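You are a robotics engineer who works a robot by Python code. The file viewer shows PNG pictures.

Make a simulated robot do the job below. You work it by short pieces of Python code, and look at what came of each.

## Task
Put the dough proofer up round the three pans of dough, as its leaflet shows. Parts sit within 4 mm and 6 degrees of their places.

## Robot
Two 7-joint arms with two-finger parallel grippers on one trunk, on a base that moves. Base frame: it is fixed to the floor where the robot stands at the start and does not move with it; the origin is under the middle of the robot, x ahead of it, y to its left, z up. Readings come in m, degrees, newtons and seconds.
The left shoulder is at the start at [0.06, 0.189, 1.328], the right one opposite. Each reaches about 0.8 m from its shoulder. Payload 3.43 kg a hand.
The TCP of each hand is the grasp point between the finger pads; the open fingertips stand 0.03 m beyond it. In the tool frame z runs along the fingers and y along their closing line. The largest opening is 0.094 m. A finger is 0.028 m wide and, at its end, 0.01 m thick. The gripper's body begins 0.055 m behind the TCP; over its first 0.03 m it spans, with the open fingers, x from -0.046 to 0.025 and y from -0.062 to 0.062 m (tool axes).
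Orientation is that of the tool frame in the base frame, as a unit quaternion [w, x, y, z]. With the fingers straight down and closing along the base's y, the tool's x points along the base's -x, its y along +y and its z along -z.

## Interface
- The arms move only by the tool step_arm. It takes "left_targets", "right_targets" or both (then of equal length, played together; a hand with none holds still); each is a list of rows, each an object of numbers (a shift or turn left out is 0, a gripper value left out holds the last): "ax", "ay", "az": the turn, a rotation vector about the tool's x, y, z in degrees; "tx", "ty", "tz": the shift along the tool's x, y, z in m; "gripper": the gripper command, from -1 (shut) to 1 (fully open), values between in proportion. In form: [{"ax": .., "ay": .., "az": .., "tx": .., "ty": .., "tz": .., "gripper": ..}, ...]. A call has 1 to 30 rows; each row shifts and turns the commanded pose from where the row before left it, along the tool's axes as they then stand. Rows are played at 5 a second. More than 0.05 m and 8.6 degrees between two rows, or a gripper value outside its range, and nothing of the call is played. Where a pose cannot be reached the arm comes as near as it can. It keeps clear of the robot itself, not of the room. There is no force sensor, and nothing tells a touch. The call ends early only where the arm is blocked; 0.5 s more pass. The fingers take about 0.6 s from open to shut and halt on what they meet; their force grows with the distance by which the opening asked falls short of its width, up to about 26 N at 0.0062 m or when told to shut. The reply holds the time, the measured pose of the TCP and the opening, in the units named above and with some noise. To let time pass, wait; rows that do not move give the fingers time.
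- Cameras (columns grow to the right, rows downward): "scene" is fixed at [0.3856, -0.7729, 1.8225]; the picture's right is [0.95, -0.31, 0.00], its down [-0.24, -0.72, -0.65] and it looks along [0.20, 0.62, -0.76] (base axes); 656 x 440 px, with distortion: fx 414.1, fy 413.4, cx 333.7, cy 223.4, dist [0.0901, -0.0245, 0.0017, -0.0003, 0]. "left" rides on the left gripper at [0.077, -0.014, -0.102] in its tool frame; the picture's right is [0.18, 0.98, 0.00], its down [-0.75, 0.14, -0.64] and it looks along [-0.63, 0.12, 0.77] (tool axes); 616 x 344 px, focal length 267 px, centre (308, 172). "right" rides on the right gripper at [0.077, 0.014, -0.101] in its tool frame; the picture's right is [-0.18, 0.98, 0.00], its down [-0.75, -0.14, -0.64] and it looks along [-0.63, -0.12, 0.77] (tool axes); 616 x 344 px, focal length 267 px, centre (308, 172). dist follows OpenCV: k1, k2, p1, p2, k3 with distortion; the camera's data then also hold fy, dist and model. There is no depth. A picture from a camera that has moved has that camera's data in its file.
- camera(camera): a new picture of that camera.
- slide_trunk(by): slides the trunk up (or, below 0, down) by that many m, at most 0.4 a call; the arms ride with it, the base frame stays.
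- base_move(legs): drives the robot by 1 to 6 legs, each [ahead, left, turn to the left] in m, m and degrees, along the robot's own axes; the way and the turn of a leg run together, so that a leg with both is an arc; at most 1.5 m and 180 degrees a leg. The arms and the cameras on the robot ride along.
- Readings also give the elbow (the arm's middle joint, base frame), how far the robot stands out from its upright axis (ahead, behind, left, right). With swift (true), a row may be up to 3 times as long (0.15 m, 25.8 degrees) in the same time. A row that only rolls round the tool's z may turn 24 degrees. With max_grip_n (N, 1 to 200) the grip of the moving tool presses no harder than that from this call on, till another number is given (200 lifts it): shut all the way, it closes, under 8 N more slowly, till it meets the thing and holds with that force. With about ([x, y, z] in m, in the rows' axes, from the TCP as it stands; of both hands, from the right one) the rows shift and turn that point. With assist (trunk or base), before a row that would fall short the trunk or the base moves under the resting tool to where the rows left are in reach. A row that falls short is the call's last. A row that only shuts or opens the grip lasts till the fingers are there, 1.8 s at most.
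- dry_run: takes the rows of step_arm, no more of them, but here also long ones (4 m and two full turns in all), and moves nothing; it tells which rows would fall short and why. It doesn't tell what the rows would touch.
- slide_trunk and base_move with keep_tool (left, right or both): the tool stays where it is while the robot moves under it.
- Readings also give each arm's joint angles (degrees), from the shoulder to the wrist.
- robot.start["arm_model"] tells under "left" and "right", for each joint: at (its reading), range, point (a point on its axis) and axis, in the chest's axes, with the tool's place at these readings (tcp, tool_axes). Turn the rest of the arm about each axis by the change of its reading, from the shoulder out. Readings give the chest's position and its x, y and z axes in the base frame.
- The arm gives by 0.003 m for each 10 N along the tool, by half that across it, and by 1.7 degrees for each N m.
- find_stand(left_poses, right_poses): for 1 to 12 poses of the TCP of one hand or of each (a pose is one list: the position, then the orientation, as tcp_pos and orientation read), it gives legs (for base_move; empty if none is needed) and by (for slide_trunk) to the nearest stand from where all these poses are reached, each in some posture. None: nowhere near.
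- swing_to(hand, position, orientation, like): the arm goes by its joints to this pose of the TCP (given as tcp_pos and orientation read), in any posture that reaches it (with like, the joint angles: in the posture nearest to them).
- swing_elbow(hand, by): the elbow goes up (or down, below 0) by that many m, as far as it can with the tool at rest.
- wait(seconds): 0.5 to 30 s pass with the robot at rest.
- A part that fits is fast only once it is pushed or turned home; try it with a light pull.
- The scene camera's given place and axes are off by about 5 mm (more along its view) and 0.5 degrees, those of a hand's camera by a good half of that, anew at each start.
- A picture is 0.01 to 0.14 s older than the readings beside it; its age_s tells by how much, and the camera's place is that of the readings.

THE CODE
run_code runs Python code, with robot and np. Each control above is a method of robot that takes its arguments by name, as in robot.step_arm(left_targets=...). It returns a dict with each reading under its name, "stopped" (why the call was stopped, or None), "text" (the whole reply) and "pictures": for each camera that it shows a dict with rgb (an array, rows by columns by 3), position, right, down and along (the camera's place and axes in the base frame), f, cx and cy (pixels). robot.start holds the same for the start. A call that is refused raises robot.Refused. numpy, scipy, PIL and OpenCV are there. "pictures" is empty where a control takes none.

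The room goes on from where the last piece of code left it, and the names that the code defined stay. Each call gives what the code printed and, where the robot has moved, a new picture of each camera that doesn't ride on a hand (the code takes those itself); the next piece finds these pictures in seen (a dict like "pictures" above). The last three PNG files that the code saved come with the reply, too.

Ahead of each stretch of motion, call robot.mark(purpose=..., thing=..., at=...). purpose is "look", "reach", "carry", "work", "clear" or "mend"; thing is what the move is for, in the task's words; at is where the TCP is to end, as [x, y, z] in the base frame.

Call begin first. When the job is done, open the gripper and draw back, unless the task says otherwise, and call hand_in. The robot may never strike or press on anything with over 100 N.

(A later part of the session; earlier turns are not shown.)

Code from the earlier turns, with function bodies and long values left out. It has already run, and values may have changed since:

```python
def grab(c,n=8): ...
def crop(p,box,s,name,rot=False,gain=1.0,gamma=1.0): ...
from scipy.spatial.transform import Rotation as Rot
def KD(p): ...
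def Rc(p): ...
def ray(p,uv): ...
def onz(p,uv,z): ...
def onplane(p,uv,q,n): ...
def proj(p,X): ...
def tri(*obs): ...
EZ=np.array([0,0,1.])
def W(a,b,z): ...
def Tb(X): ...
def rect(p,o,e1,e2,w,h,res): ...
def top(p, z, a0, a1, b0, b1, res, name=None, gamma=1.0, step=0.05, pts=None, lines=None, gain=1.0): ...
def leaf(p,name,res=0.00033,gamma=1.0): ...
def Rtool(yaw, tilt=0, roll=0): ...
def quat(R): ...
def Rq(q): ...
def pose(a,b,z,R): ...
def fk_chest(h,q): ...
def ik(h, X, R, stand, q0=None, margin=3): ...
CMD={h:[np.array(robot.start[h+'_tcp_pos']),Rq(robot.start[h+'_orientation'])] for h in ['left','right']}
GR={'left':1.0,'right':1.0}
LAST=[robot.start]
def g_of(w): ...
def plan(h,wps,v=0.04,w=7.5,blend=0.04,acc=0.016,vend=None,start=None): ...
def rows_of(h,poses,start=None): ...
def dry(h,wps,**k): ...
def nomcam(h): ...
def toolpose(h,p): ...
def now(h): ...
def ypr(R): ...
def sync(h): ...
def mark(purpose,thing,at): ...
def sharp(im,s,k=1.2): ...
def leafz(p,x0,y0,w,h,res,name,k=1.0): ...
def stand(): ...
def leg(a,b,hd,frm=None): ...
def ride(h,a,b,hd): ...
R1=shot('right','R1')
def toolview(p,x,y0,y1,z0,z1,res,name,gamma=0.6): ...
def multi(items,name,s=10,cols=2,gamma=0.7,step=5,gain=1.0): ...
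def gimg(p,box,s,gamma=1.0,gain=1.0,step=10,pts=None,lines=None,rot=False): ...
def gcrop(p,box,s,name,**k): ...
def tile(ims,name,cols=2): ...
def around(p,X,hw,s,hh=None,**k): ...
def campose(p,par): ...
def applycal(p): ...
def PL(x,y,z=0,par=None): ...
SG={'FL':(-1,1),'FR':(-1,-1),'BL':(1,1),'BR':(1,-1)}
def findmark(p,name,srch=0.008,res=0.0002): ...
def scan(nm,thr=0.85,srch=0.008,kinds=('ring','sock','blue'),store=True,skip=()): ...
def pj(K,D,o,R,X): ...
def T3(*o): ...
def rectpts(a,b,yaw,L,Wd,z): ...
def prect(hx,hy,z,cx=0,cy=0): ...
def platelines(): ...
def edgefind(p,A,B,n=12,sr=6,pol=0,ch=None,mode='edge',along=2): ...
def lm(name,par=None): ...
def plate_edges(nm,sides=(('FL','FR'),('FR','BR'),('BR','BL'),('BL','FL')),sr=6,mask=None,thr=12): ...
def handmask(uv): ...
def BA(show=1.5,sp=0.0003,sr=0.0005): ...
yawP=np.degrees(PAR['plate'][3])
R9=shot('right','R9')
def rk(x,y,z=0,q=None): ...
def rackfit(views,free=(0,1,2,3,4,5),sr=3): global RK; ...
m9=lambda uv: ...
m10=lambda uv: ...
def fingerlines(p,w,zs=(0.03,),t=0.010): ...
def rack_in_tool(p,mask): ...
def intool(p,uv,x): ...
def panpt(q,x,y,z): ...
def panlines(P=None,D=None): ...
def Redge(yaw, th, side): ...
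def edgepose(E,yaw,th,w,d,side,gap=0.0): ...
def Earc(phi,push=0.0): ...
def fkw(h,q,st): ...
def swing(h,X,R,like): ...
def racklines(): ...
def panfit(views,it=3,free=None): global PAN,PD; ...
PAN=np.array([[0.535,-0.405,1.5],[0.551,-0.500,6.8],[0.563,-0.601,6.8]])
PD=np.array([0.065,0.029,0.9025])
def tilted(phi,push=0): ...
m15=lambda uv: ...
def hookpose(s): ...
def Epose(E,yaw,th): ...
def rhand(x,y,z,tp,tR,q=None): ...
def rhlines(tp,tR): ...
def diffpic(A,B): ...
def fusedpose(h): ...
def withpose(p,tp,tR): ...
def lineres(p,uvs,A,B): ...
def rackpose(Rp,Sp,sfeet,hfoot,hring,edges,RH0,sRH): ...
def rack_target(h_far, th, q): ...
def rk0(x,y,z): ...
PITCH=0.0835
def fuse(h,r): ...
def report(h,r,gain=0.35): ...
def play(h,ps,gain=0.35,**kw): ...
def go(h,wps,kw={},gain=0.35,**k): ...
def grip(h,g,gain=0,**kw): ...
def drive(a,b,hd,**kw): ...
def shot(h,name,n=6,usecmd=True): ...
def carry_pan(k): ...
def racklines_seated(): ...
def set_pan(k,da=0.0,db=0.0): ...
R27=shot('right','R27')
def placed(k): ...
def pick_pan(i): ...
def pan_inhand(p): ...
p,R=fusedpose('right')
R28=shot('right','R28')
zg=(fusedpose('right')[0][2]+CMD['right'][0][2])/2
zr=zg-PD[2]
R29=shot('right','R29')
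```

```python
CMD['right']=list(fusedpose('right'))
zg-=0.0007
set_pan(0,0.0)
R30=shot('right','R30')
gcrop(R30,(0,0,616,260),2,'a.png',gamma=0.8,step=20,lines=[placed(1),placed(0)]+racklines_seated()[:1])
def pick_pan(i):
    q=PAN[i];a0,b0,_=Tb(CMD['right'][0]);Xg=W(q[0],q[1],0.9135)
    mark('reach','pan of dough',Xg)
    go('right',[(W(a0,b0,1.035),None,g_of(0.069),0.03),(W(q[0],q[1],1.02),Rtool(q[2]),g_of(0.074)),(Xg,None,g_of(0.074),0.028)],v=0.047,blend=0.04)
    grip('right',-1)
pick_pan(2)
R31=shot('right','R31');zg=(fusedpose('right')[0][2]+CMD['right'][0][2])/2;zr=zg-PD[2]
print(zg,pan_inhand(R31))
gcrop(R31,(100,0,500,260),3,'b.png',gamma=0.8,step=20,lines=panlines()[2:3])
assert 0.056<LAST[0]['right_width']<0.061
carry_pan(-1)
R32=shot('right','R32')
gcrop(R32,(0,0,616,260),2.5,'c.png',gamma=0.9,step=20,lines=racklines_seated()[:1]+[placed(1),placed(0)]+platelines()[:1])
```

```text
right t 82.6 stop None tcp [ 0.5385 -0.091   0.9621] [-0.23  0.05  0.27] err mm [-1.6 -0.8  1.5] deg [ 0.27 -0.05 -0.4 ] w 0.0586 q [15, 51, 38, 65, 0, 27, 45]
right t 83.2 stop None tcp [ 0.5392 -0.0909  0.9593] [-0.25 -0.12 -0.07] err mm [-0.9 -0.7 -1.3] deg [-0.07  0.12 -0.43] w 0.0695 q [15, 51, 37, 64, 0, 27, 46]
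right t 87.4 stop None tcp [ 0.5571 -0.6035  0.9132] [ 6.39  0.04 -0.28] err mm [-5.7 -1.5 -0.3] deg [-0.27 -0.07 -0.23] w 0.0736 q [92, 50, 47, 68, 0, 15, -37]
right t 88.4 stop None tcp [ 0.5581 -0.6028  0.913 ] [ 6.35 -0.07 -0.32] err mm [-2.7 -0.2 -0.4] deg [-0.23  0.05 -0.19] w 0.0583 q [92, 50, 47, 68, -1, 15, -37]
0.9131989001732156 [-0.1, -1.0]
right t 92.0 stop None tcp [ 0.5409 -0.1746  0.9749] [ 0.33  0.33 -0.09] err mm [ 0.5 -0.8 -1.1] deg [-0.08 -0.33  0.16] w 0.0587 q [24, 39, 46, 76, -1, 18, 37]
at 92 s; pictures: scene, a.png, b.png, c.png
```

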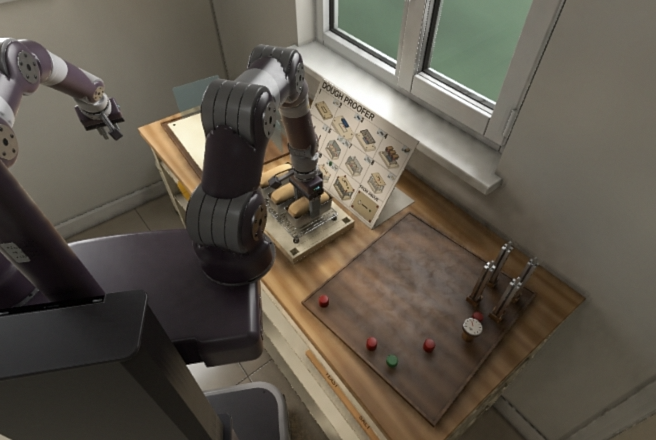

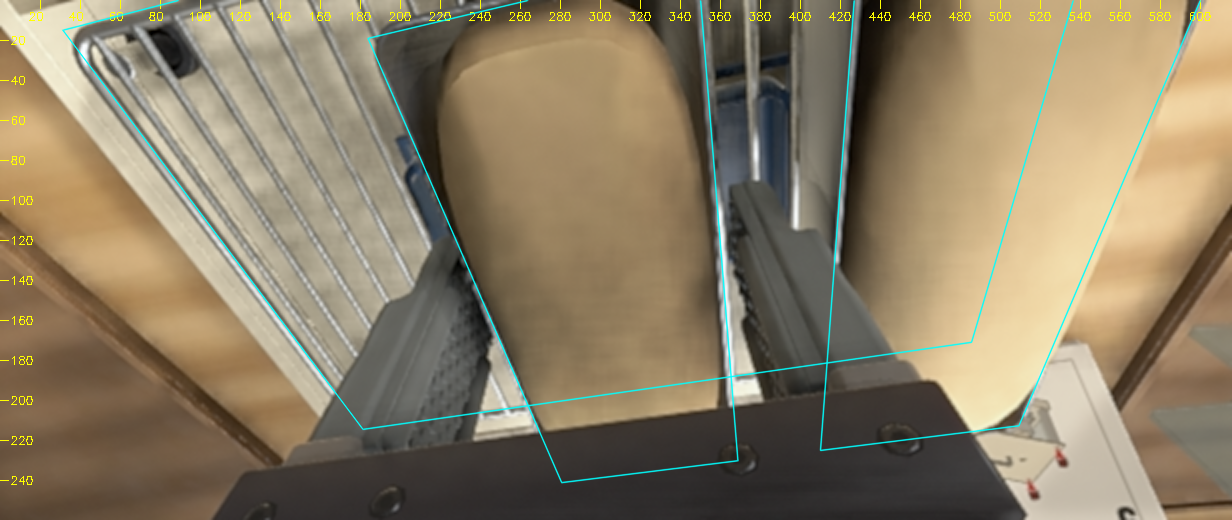

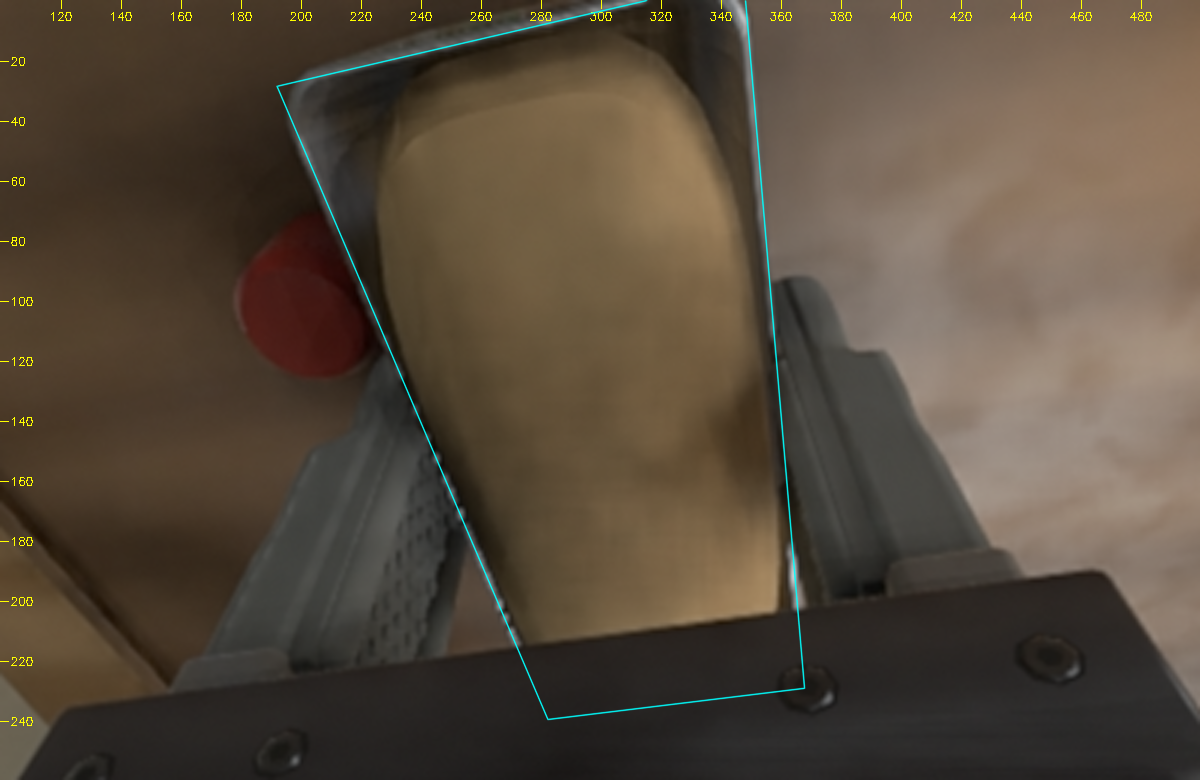

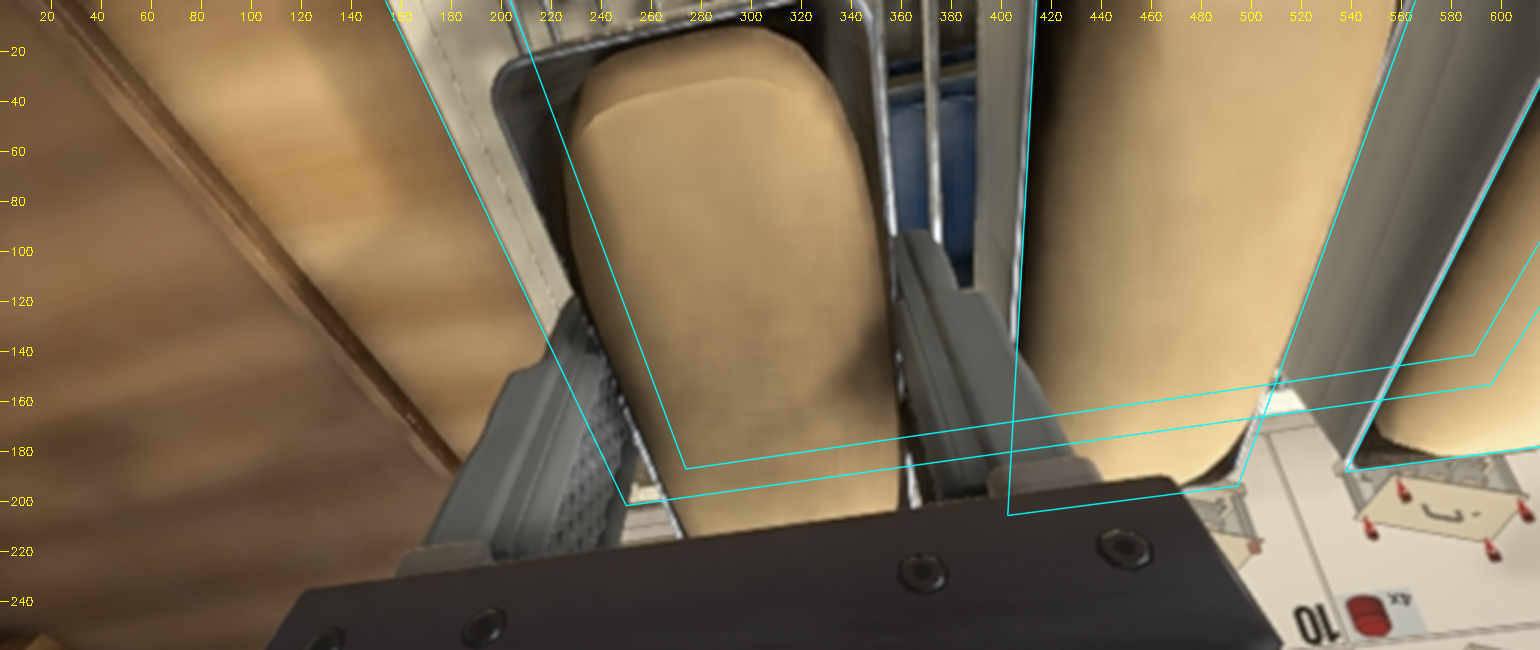

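```python
KP={h:np.diag([1e-3**2]*3+[np.radians(0.15)**2]*3) for h in('left','right')}
def skew(v): return np.array([[0,-v[2],v[1]],[v[2],0,-v[0]],[-v[1],v[0],0]])
def report(h,r,gain=1):
    p,R=fuse(h,r);LAST[0]=r;e=p-CMD[h][0];er=Rot.from_matrix(R@CMD[h][1].T).as_rotvec()
    print(h,'t',r['time'],'stop',r['stopped'],'tcp',Tb(p),ypr(R),'err mm',(Tb(e)*1000).round(1),'deg',np.degrees(Tb(er)).round(2),'w',r[h+'_width'],'q',np.round(r[h+'_joint angles']).astype(int).tolist())
    if gain:
        Rn=np.diag([0.9e-3**2]*3+[np.radians(0.3)**2]*3);K=KP[h]@np.linalg.inv(KP[h]+Rn);x=K@np.r_[e,er];KP[h]=(np.eye(6)-K)@KP[h]
        CMD[h]=[CMD[h][0]+x[:3],Rot.from_rotvec(x[3:]).as_matrix()@CMD[h][1]]
def play(h,ps,gain=1,**kw):
    for i in range(0,len(ps),30):
        part=ps[i:i+30];r=robot.step_arm(**{h+'_targets':rows_of(h,part)},**kw)
        d=part[-1][0]-CMD[h][0];F=np.eye(6);F[:3,3:]=-skew(d);KP[h]=F@KP[h]@F.T+np.diag([(0.0002+0.0015*np.linalg.norm(d))**2]*3+[1e-4**2]*3)
        CMD[h]=[part[-1][0],part[-1][1]];GR[h]=part[-1][2]
        if r['stopped']:
            print('STOPPED',r['text']);report(h,r,0);CMD[h]=list(fusedpose(h));KP[h]=np.diag([1e-3**2]*3+[np.radians(0.2)**2]*3);raise RuntimeError('stopped')
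    report(h,r,gain);return r
def swing(h,X,R,like):
    r=robot.swing_to(hand=h,position=[float(x) for x in X],orientation=quat(R),like=[float(x) for x in like]);CMD[h]=[np.array(X),R];KP[h]=np.diag([0.3e-3**2]*3+[np.radians(0.03)**2]*3);report(h,r);return r
def drive(a,b,hd,**kw):
    r0=LAST[0];bef={h:fuse(h,r0) for h in('left','right')}
    r=robot.base_move(legs=[leg(a,b,hd)],**kw);LAST[0]=r
    aft={h:fuse(h,r) for h in('left','right')}
    A=np.array([bef['left'][0],bef['right'][0],r0['chest position']])[:,:2];B=np.array([aft['left'][0],aft['right'][0],r['chest position']])[:,:2]
    a_,b_=A-A.mean(0),B-B.mean(0);an=np.arctan2((a_[:,0]*b_[:,1]-a_[:,1]*b_[:,0]).sum(),(a_*b_).sum())
    an2=np.mean([Rot.from_matrix(aft[h][1]@bef[h][1].T).as_rotvec()[2] for h in aft]+[Rot.from_matrix(np.array(r['chest axes']).T@np.array(r0['chest axes'])).as_rotvec()[2]])
    Rz=Rot.from_euler('z',(an+an2)/2).as_matrix()
    for h in aft:
        CMD[h]=[np.r_[B.mean(0),0]+Rz@(CMD[h][0]-np.r_[A.mean(0),0]),Rz@CMD[h][1]];KP[h]=KP[h]+np.diag([1e-3**2]*2+[0.3e-3**2]+[1e-4**2]*2+[np.radians(0.1)**2])
    print('drive stop',r['stopped'],'cut' in r['text'],'stand',stand().round(3),'chest',Tb(r['chest position']),'turn',np.degrees([an,an2]).round(2))
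    for h in aft: report(h,r)
    return r
CMD['right'][1]=Rot.from_euler('z',-0.38,degrees=True).as_matrix()@CMD['right'][1]
def rimx(p,uv,zr): return (p['tR'].T@(onplane(p,uv,p['tp']+p['tR']@np.array([0,0,zr]),p['tR'][:,2])-p['tp']))*1000
T=lambda x,y:R32['tp']+R32['tR']@np.array([x,y,zr])
o=edgefind(R32,T(PD[0]-0.003,-0.02),T(PD[0]-0.003,0.01),n=8,sr=5,pol=1,mode='ridge',ch=2)
offs=[rimx(R32,x[0],zr)[0]-PD[0]*1000 for x in o];print(np.round(offs,1))
off=np.median(offs)/1000;assert -0.005<off<0
CMD['right'][0]=(fusedpose('right')[0]+CMD['right'][0])/2
zg-=0.0005
set_pan(-1,0.0005+off)
R33=shot('right','R33')
gcrop(R33,(0,0,616,260),2.5,'a.png',gamma=0.8,step=20,lines=[placed(1),placed(0),placed(-1)]+platelines()[:1])
```

```text
[-3.6 -3.2 -3.  -2.8 -3.2]
right t 92.9 stop None tcp [ 0.5361 -0.1743  0.9636] [ 0.43 -0.06 -0.07] err mm [-1.5 -0.6  1.1] deg [-0.07  0.06  0.25] w 0.0587 q [23, 42, 46, 75, 0, 18, 37]
right t 93.5 stop None tcp [ 0.5365 -0.1743  0.9635] [ 0.42 -0.16 -0.13] err mm [-1.1 -0.6  1. ] deg [-0.13  0.16  0.25] w 0.0685 q [23, 42, 46, 75, 0, 18, 37]
at 94 s; pictures: scene, a.png
```

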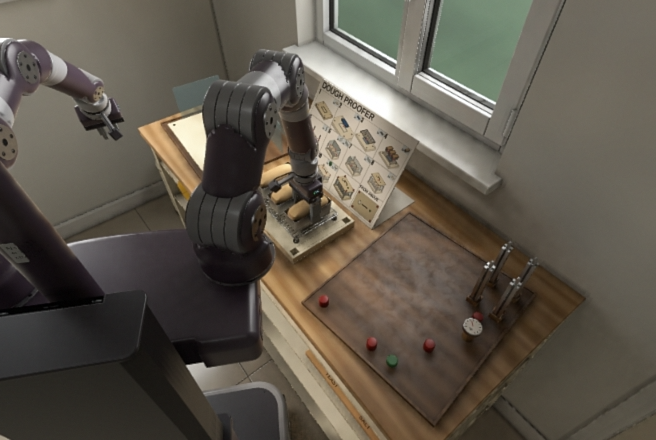

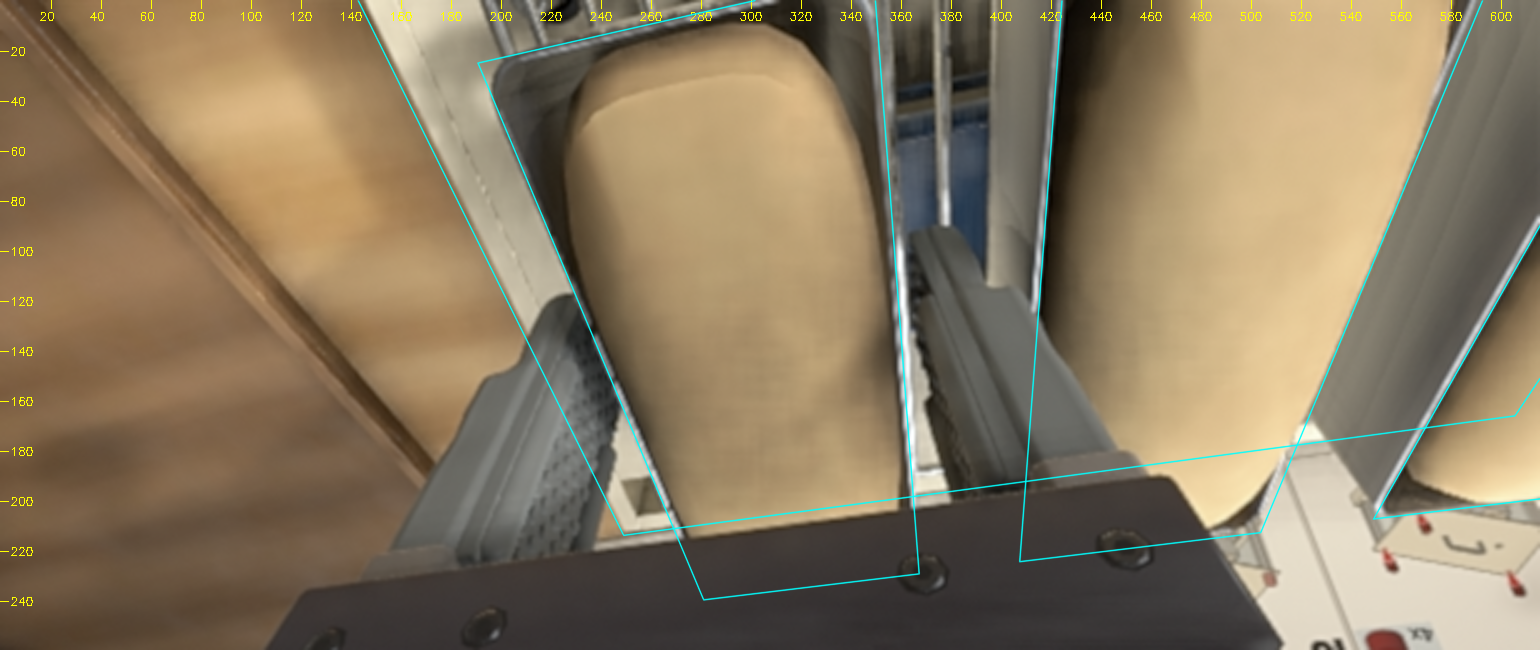

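```python
S16=shot('scene','S16',30)
gcrop(S16,(458,232,548,332),13,'a.png',gamma=0.7,step=5)
gcrop(R9,(0,190,130,300),10,'b.png',gamma=0.7,step=5)
gcrop(R9,(0,30,190,175),7,'c.png',gamma=0.6,step=10)
```

```text
at 94 s; pictures: a.png, b.png, c.png
```

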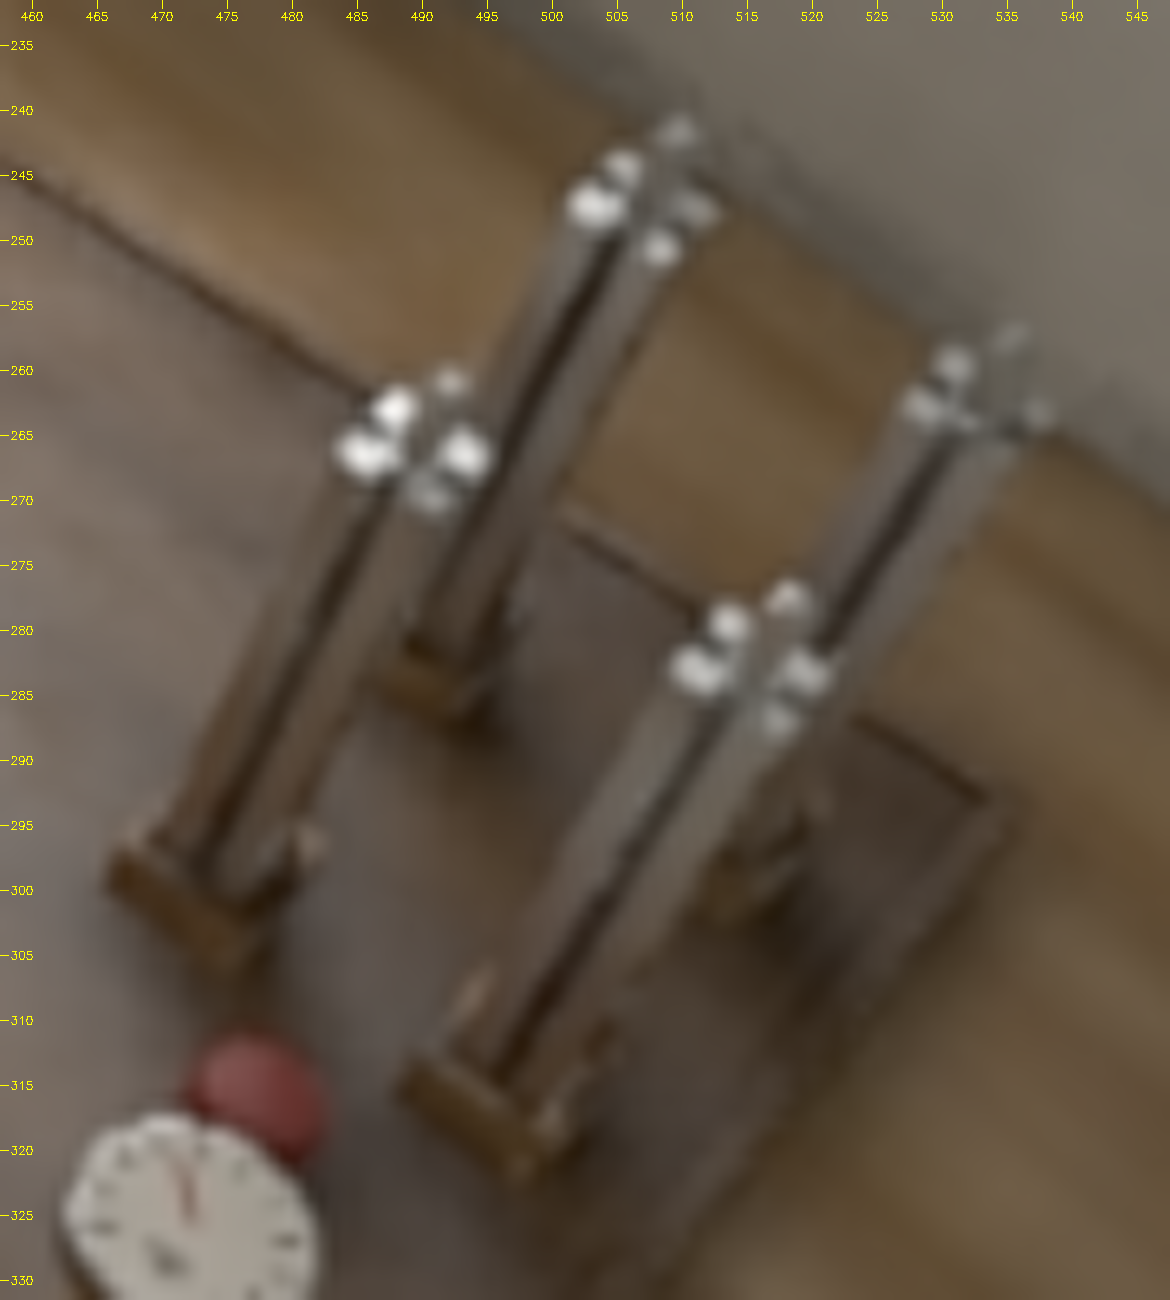

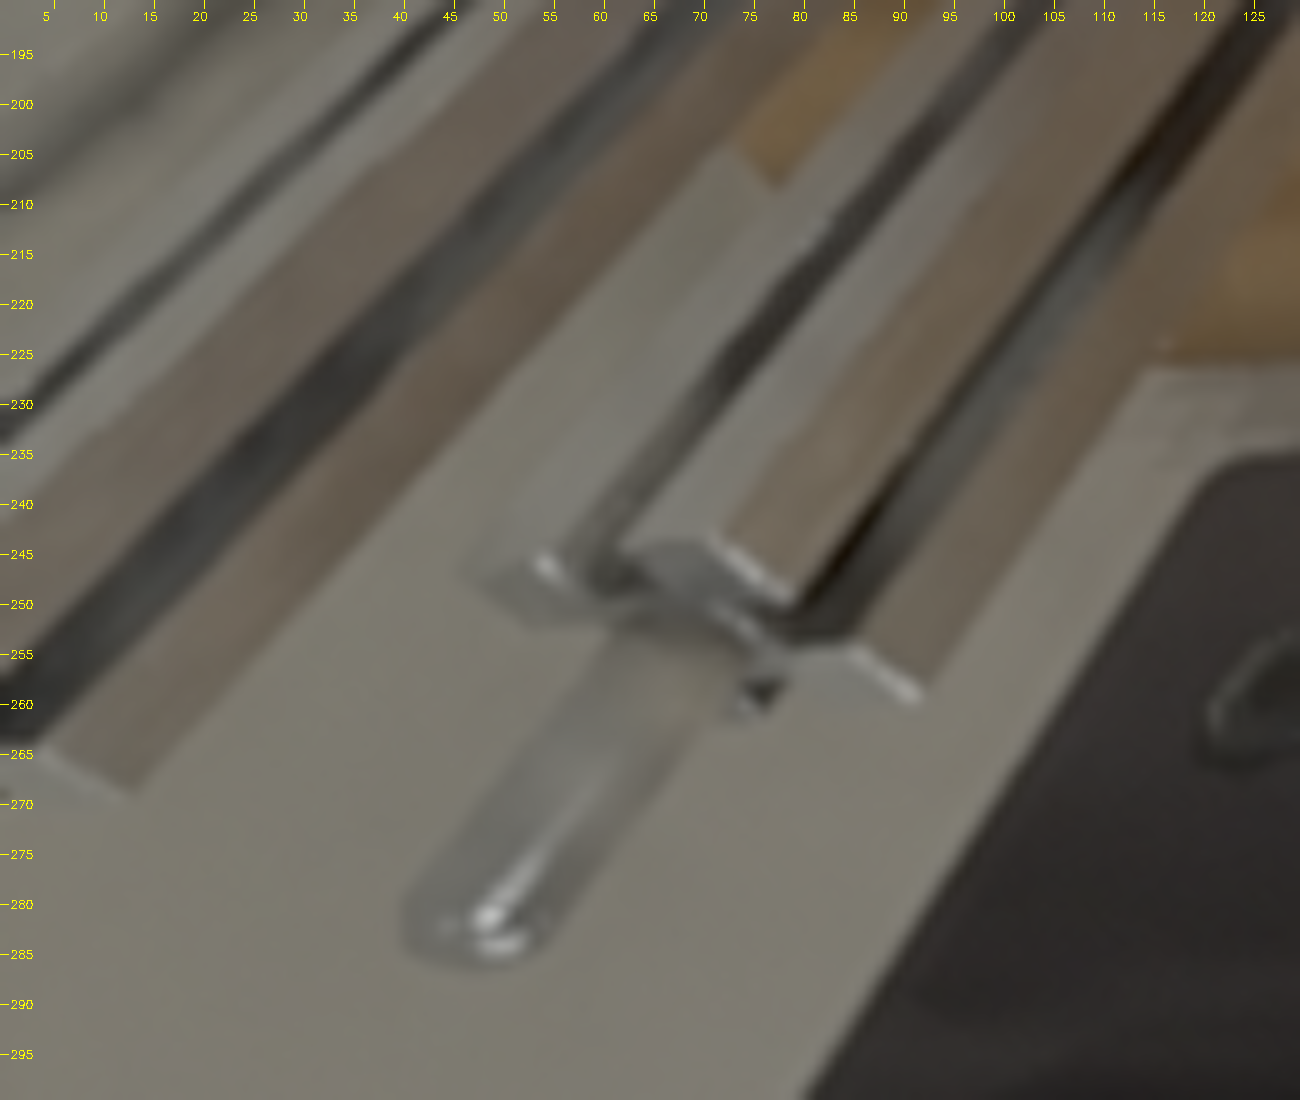

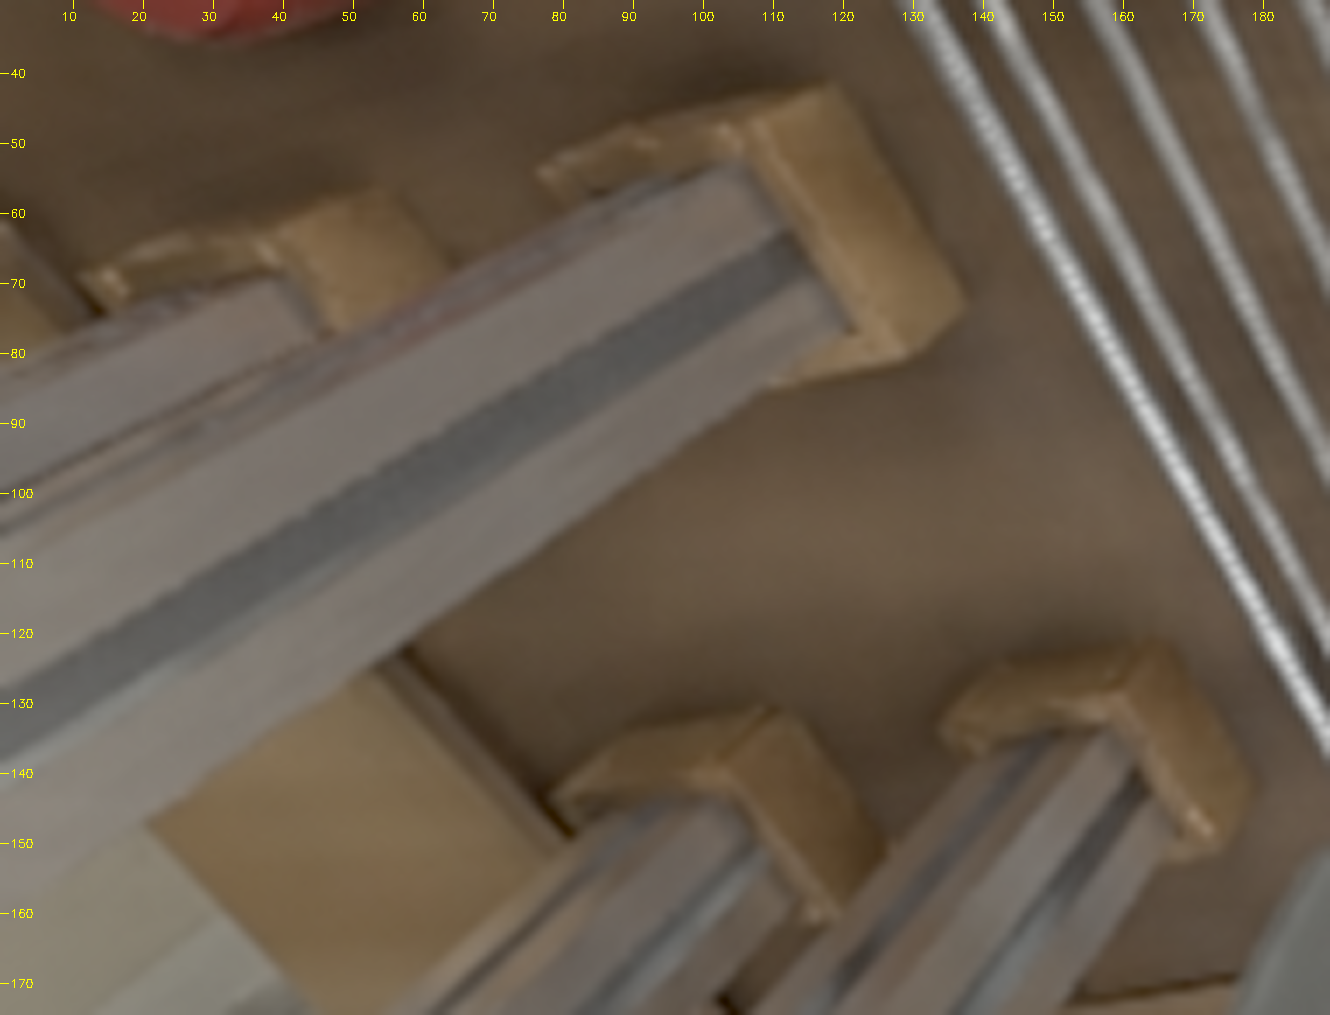

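```python
XB,e=T3((R9,(69.2,252.9)),(S16,(507.0,247.5)));print('B top',XB,e)
print('B pin',T3((R9,(47.5,283)),(S16,(509.7,241.7))))
ZT=XB[2]
cs=[Tb(onz(R9,uv,ZT)) for uv in[(71,243.3),(92,259.3),(46.5,246.5),(78.8,249.6),(84.8,254.5),(12.5,269)]];print(np.array(cs),np.linalg.norm(cs[0]-cs[1]),np.linalg.norm(cs[0]-cs[2]),np.linalg.norm(cs[3]-cs[4]),np.degrees(np.arctan2(*(cs[1]-cs[0])[1::-1])))
POST={k:Tb(onz(S16,uv,ZT))[:2] for k,uv in dict(A=(489.4,266.4),B=(507,247.5),C=(515.4,283.1),D=(533,263)).items()};print(POST)
ZM=0.8565
def postlines(a,b,yaw,z0,z1,s=0.02):
    lo,hi=rectpts(a,b,yaw,s,s,z0),rectpts(a,b,yaw,s,s,z1);return [lo,hi]+[[lo[i],hi[i]] for i in range(4)]
L=sum([postlines(*POST[k],6.8,ZM+0.014,ZT) for k in POST],[])
gcrop(R9,(0,30,190,300),4.5,'a.png',gamma=0.6,step=20,lines=L)
st=(0.0425,-0.3666,60.4,1.3273)
for tilt in (20,25,30,35):
    print(tilt)
    for nm,(a,b),z,yw in [(k,POST[k],0.99,6.8) for k in POST]+[('D up',POST['D'],1.03,6.8)]+[(c,Tb(lm('sock_'+c))[:2],z,0) for c in SG for z in (1.0,1.04)]:
        print('  ',nm,*ik('right',W(a,b,z),Rtool(yw,tilt),st,q0=[60,65,15,60,0,20,0]))
```

```text
B top [ 0.8142 -0.6323  1.008 ] [1.2, 1.2]
B pin (array([ 0.8146, -0.6315,  1.0294]), [1.4, 1.4])
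[[ 0.802  -0.6231  1.008 ]
 [ 0.821  -0.6206  1.008 ]
 [ 0.804  -0.6412  1.008 ]
 [ 0.8092 -0.6225  1.008 ]
 [ 0.815  -0.622   1.008 ]
 [ 0.8281 -0.6843  1.008 ]] 0.019149527983633292 0.01817278586927329 0.005838152109083667 7.628649873670822
{'A': array([ 0.7362, -0.6413]), 'B': array([ 0.8158, -0.6319]), 'C': array([ 0.7445, -0.7061]), 'D': array([ 0.8245, -0.6971])}
20
   A [ 90.  61.  29.  51.  28.  25. -60.] 0.0
   B [ 85.  87.   2.  35.  16.  40. -42.] 0.0
   C [ 95.  75.  14.  44.  23.  35. -59.] 0.0
   D [ 90. 104. -12.  20.  15.  51. -44.] 19.4
   D up [ 90.  97. -12.  26.  15.  52. -44.] 13.1
   FL [-13.  56.  33.  53. -33.  37. 100.] 0.0
   FL [-13.  51.  31.  59. -32.  38.  98.] 0.0
   FR [ 10.  34.  42. 117.  32. -30.  21.] 0.0
   FR [ 10.  29.  36. 125.  36. -27.  16.] 0.0
   BL [  6.  90.  -1.  31. -21.  50.  67.] 0.0
   BL [  6.  81.   3.  36. -21.  50.  67.] 0.0
   BR [ 33.  22.  80.  47. -36.  16.  61.] 0.0
   BR [ 33.  17.  73.  59. -35.  16.  60.] 0.0
25
   A [ 91.  54.  45.  40.  37.  25. -69.] 0.0
   B [ 86.  80.  11.  38.  25.  32. -51.] 0.0
   C [ 96.  70.  24.  40.  33.  31. -69.] 0.0
   D [ 91. 105. -12.  20.  20.  48. -48.] 9.9
   D up [ 91. 100. -12.  21.  19.  52. -47.] 2.3
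   FL [-15.  54.  40.  47. -40.  39. 107.] 0.0
   FL [-15.  48.  37.  54. -39.  40. 106.] 0.0
   FR [  6.  35.  44. 117.  35. -36.  22.] 0.0
   FR [  6.  29.  38. 125.  39. -33.  18.] 0.0
   BL [  5.  84.   6.  33. -29.  46.  75.] 0.0
   BL [  5.  76.   9.  38. -29.  46.  74.] 0.0
   BR [ 31.  51.  19. 101.  42. -18. -14.] 0.0
   BR [ 31.  47.  13. 108.  49. -16. -21.] 0.0
30
   A [  92.   73.   -1.   81. -100.  -18.   66.] 0.0
   B [ 87.  74.  23.  33.  35.  28. -61.] 0.0
   C [  98.   79.   -2.   65. -126.  -25.   89.] 0.0
   D [ 92. 106. -12.  20.  26.  46. -53.] 1.3
   D up [ 92.  88.   1.  29.  28.  41. -56.] 0.0
   FL [-16.  53.  46.  42. -47.  42. 113.] 0.0
   FL [-16.  47.  43.  49. -46.  43. 112.] 0.0
   FR [  3.  36.  46. 116.  39. -42.  23.] 0.0
   FR [  3.  30.  40. 125.  42. -39.  20.] 0.0
   BL [  3.  81.  14.  31. -38.  43.  83.] 0.0
   BL [  3.  73.  16.  37. -37.  44.  82.] 0.0
   BR [ 30.  48.  27.  99.  37. -24.  -8.] 0.0
   BR [ 30.  43.  22. 105.  42. -22. -13.] 0.0
35
   A [ 93.  71.   3.  81. -81. -22.  46.] 0.0
   B [ 87.  70.  39.  20.  43.  28. -68.] 0.0
   C [  99.   79.   -1.   68. -109.  -25.   71.] 0.0
   D [ 93.  92.   6.  23.  37.  37. -65.] 0.0
   D up [ 93.  81.  13.  28.  38.  36. -66.] 0.0
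   FL [-18.  53.  50.  38. -52.  45. 119.] 0.0
   FL [-18.  46.  48.  45. -51.  46. 117.] 0.0
   FR [ -1.  38.  47. 115.  43. -47.  24.] 0.0
   FR [ -1.  31.  43. 124.  45. -45.  21.] 0.0
   BL [  2.  78.  22.  27. -45.  43.  90.] 0.0
   BL [  2.  70.  24.  33. -45.  44.  89.] 0.0
   BR [ 29.  47.  32.  97.  35. -31.  -4.] 0.0
   BR [ 29.  41.  28. 104.  38. -29.  -8.] 0.0
at 94 s; pictures: a.png
```

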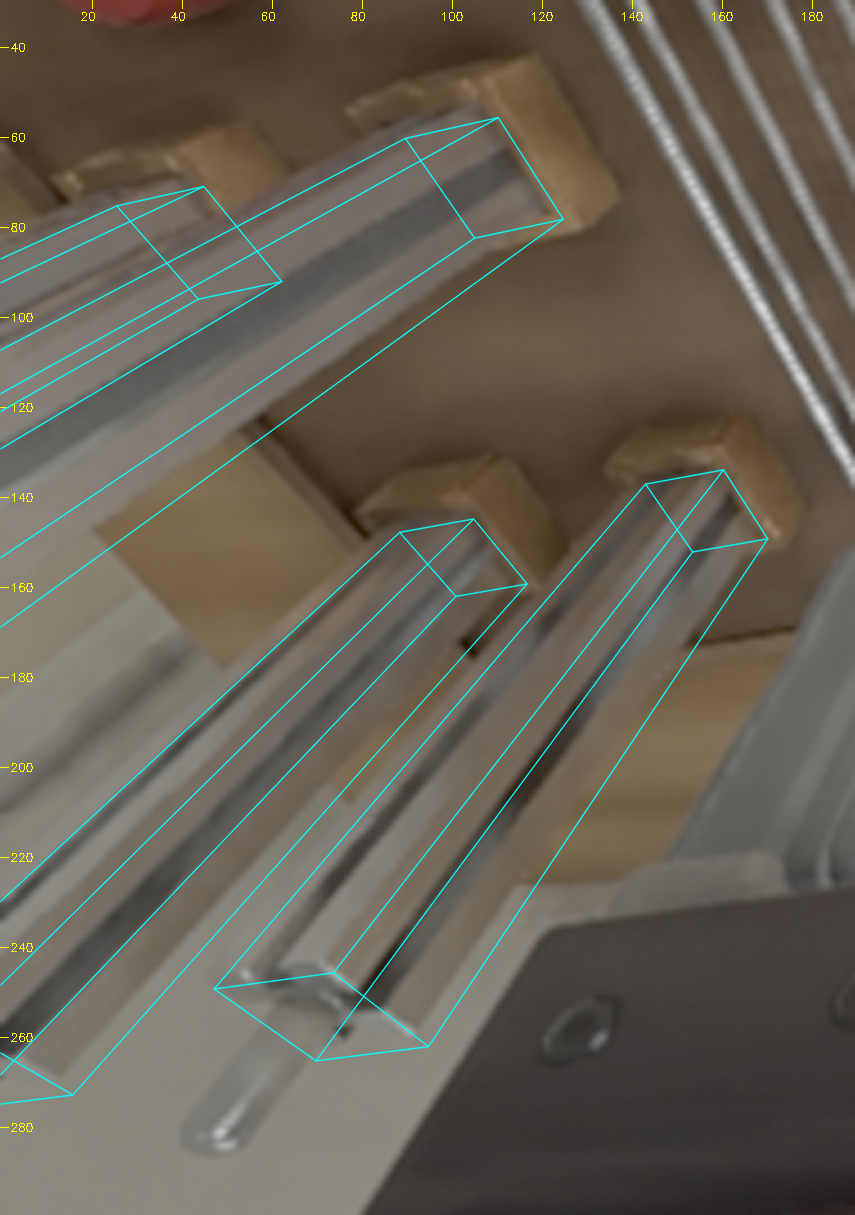

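```python
print('sill corner',T3((S16,(487,187.5)),(R1,(23.5,134))),T3((S16,(486,194)),(R1,(24,134))))
for k in POST: POST[k]=POST[k]+np.array([-0.002,0])
ZT=1.0075;TILT=6
def postgrip(a,b,yaw,ztop=None,depth=0.008,up=0.0):
    R=Rtool(yaw,TILT);return W(a,b,(ztop or ZT)+up)-R[:,2]*depth,R
a0,b0,_=Tb(CMD['right'][0])
Xh,Rh=postgrip(*POST['A'],6.8,up=0.062)
wps=[(W(a0,b0,1.06),None,g_of(0.069),0.03),(W(0.66,-0.58,1.085),Rtool(6.8,TILT),g_of(0.044)),(Xh,Rh,g_of(0.042))]
dry('right',wps+[(*postgrip(*POST['A'],6.8),None)])
mark('reach','post',postgrip(*POST['A'],6.8)[0])
go('right',wps,v=0.047,blend=0.05)
R34=shot('right','R34')
L=sum([postlines(*POST[k],6.8,ZM+0.014,ZT) for k in POST],[])
gcrop(R34,(60,0,460,240),3.5,'a.png',gamma=0.7,step=20)
gcrop(R34,(60,0,460,240),3.5,'b.png',gamma=0.7,step=20,lines=L)
```

```text
sill corner (array([ 0.9329, -0.4752,  1.0113]), [9.0, 9.0]) (array([ 0.936 , -0.4787,  0.9981]), [0.4, 0.4])
20 rows; every row is in reach
right t 97.5 stop None tcp [ 0.736  -0.6405  1.0783] [6.98 5.82 0.17] err mm [2.6 0.9 0.8] deg [0.14 0.2  0.19] w 0.0419 q [87, 57, 20, 48, 4, 50, -36]
at 98 s; pictures: scene, a.png, b.png
```

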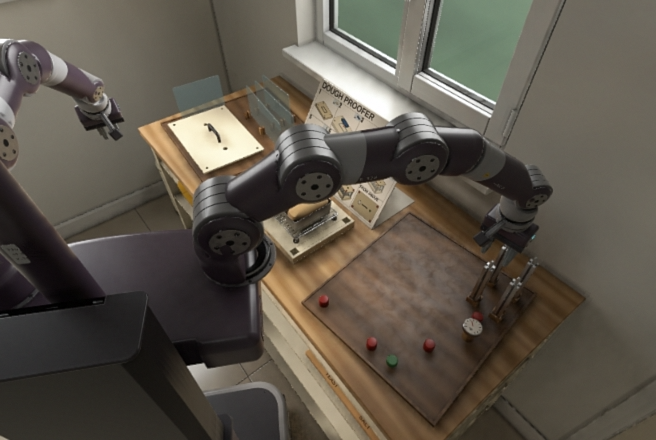

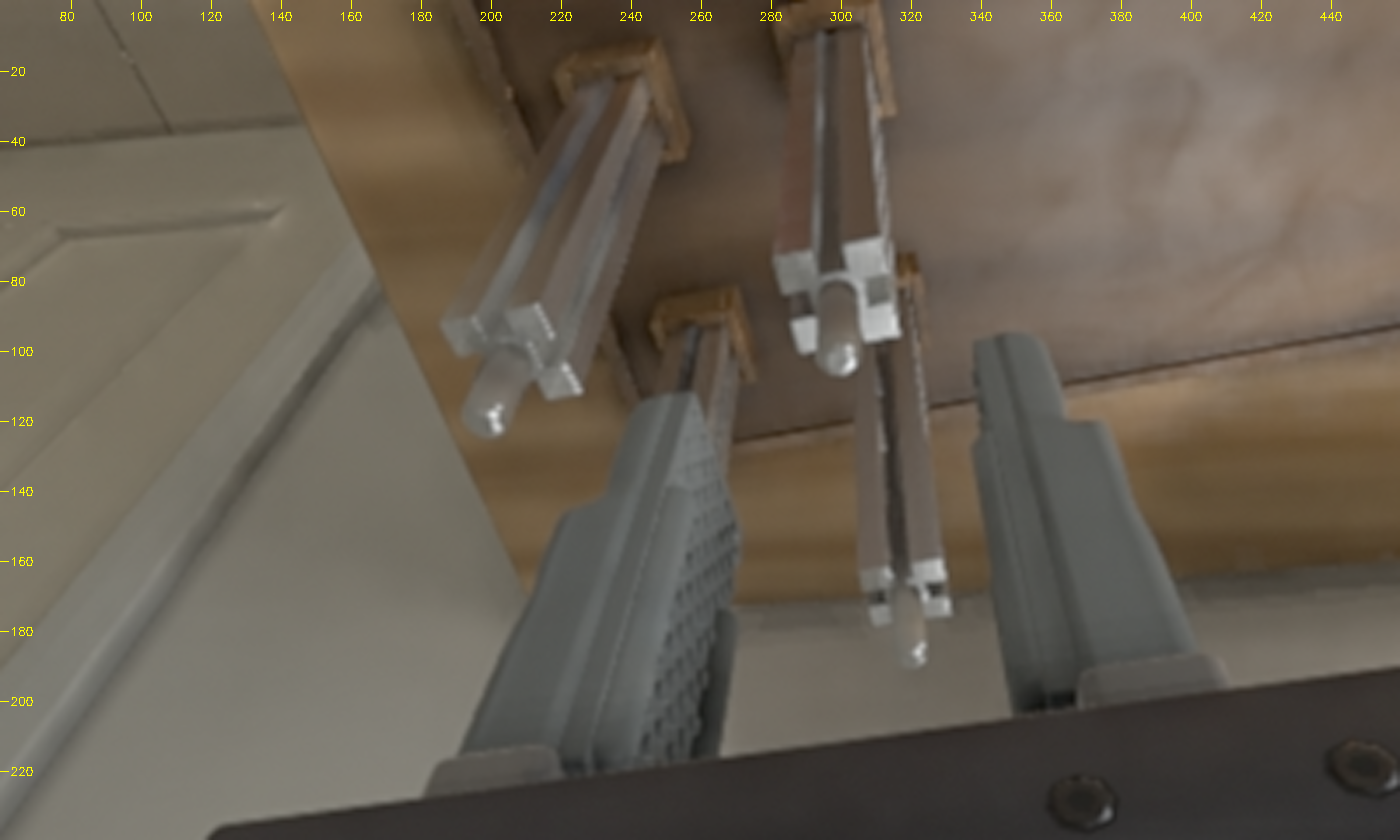

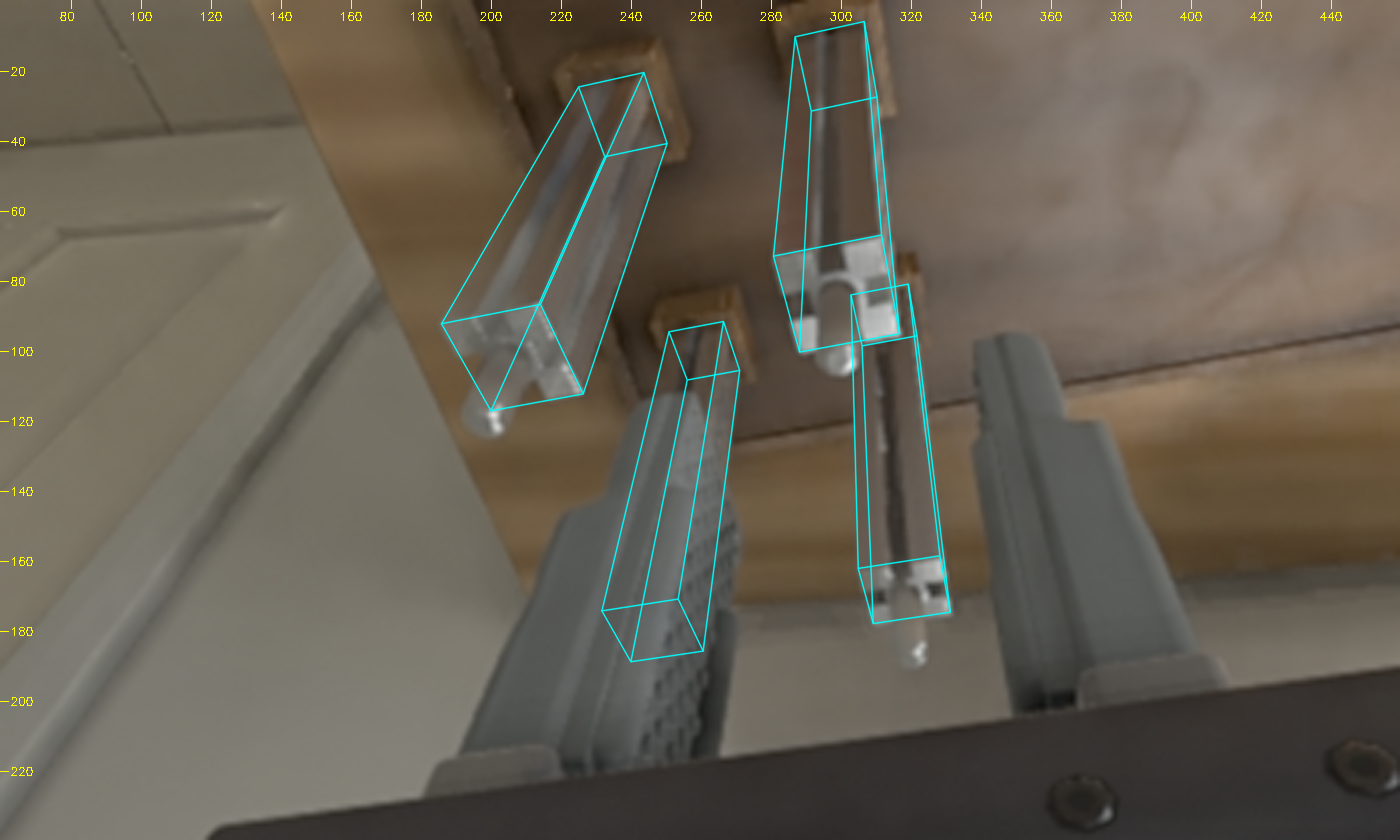

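```python
top(R34,ZT,POST['A'][0]-0.018,POST['A'][0]+0.018,POST['A'][1]-0.018,POST['A'][1]+0.018,0.00005,'a.png',step=0.005)
CMD['right'][0]=R34['tp'].copy()
Xg,Rg=postgrip(POST['A'][0]+0.0002,POST['A'][1]+0.0002,6.8,depth=0.009)
go('right',[(Xg,Rg,g_of(0.036))],v=0.022,acc=0.012)
R35=shot('right','R35')
grip('right',-1,max_grip_n=200)
R36=shot('right','R36')
L=postlines(*POST['A'],6.8,ZM+0.014,ZT)
tile([gimg(R35,(230,0,370,200),4,gamma=0.7,lines=L),gimg(R36,(230,0,370,200),4,gamma=0.7,lines=L)],'b.png')
```

```text
right t 99.0 stop None tcp [ 0.7316 -0.6413  1.0167] [7.17 6.33 0.07] err mm [-2.  -0.   0.3] deg [ 0.11 -0.32  0.38] w 0.0365 q [87, 64, 21, 45, 5, 44, -37]
right t 99.5 stop None tcp [ 0.7316 -0.6411  1.0165] [7.18 6.21 0.02] err mm [-1.   0.1 -0.1] deg [ 0.04 -0.16  0.36] w 0.0195 q [87, 64, 21, 45, 5, 44, -37]
at 100 s; pictures: scene, a.png, b.png
```

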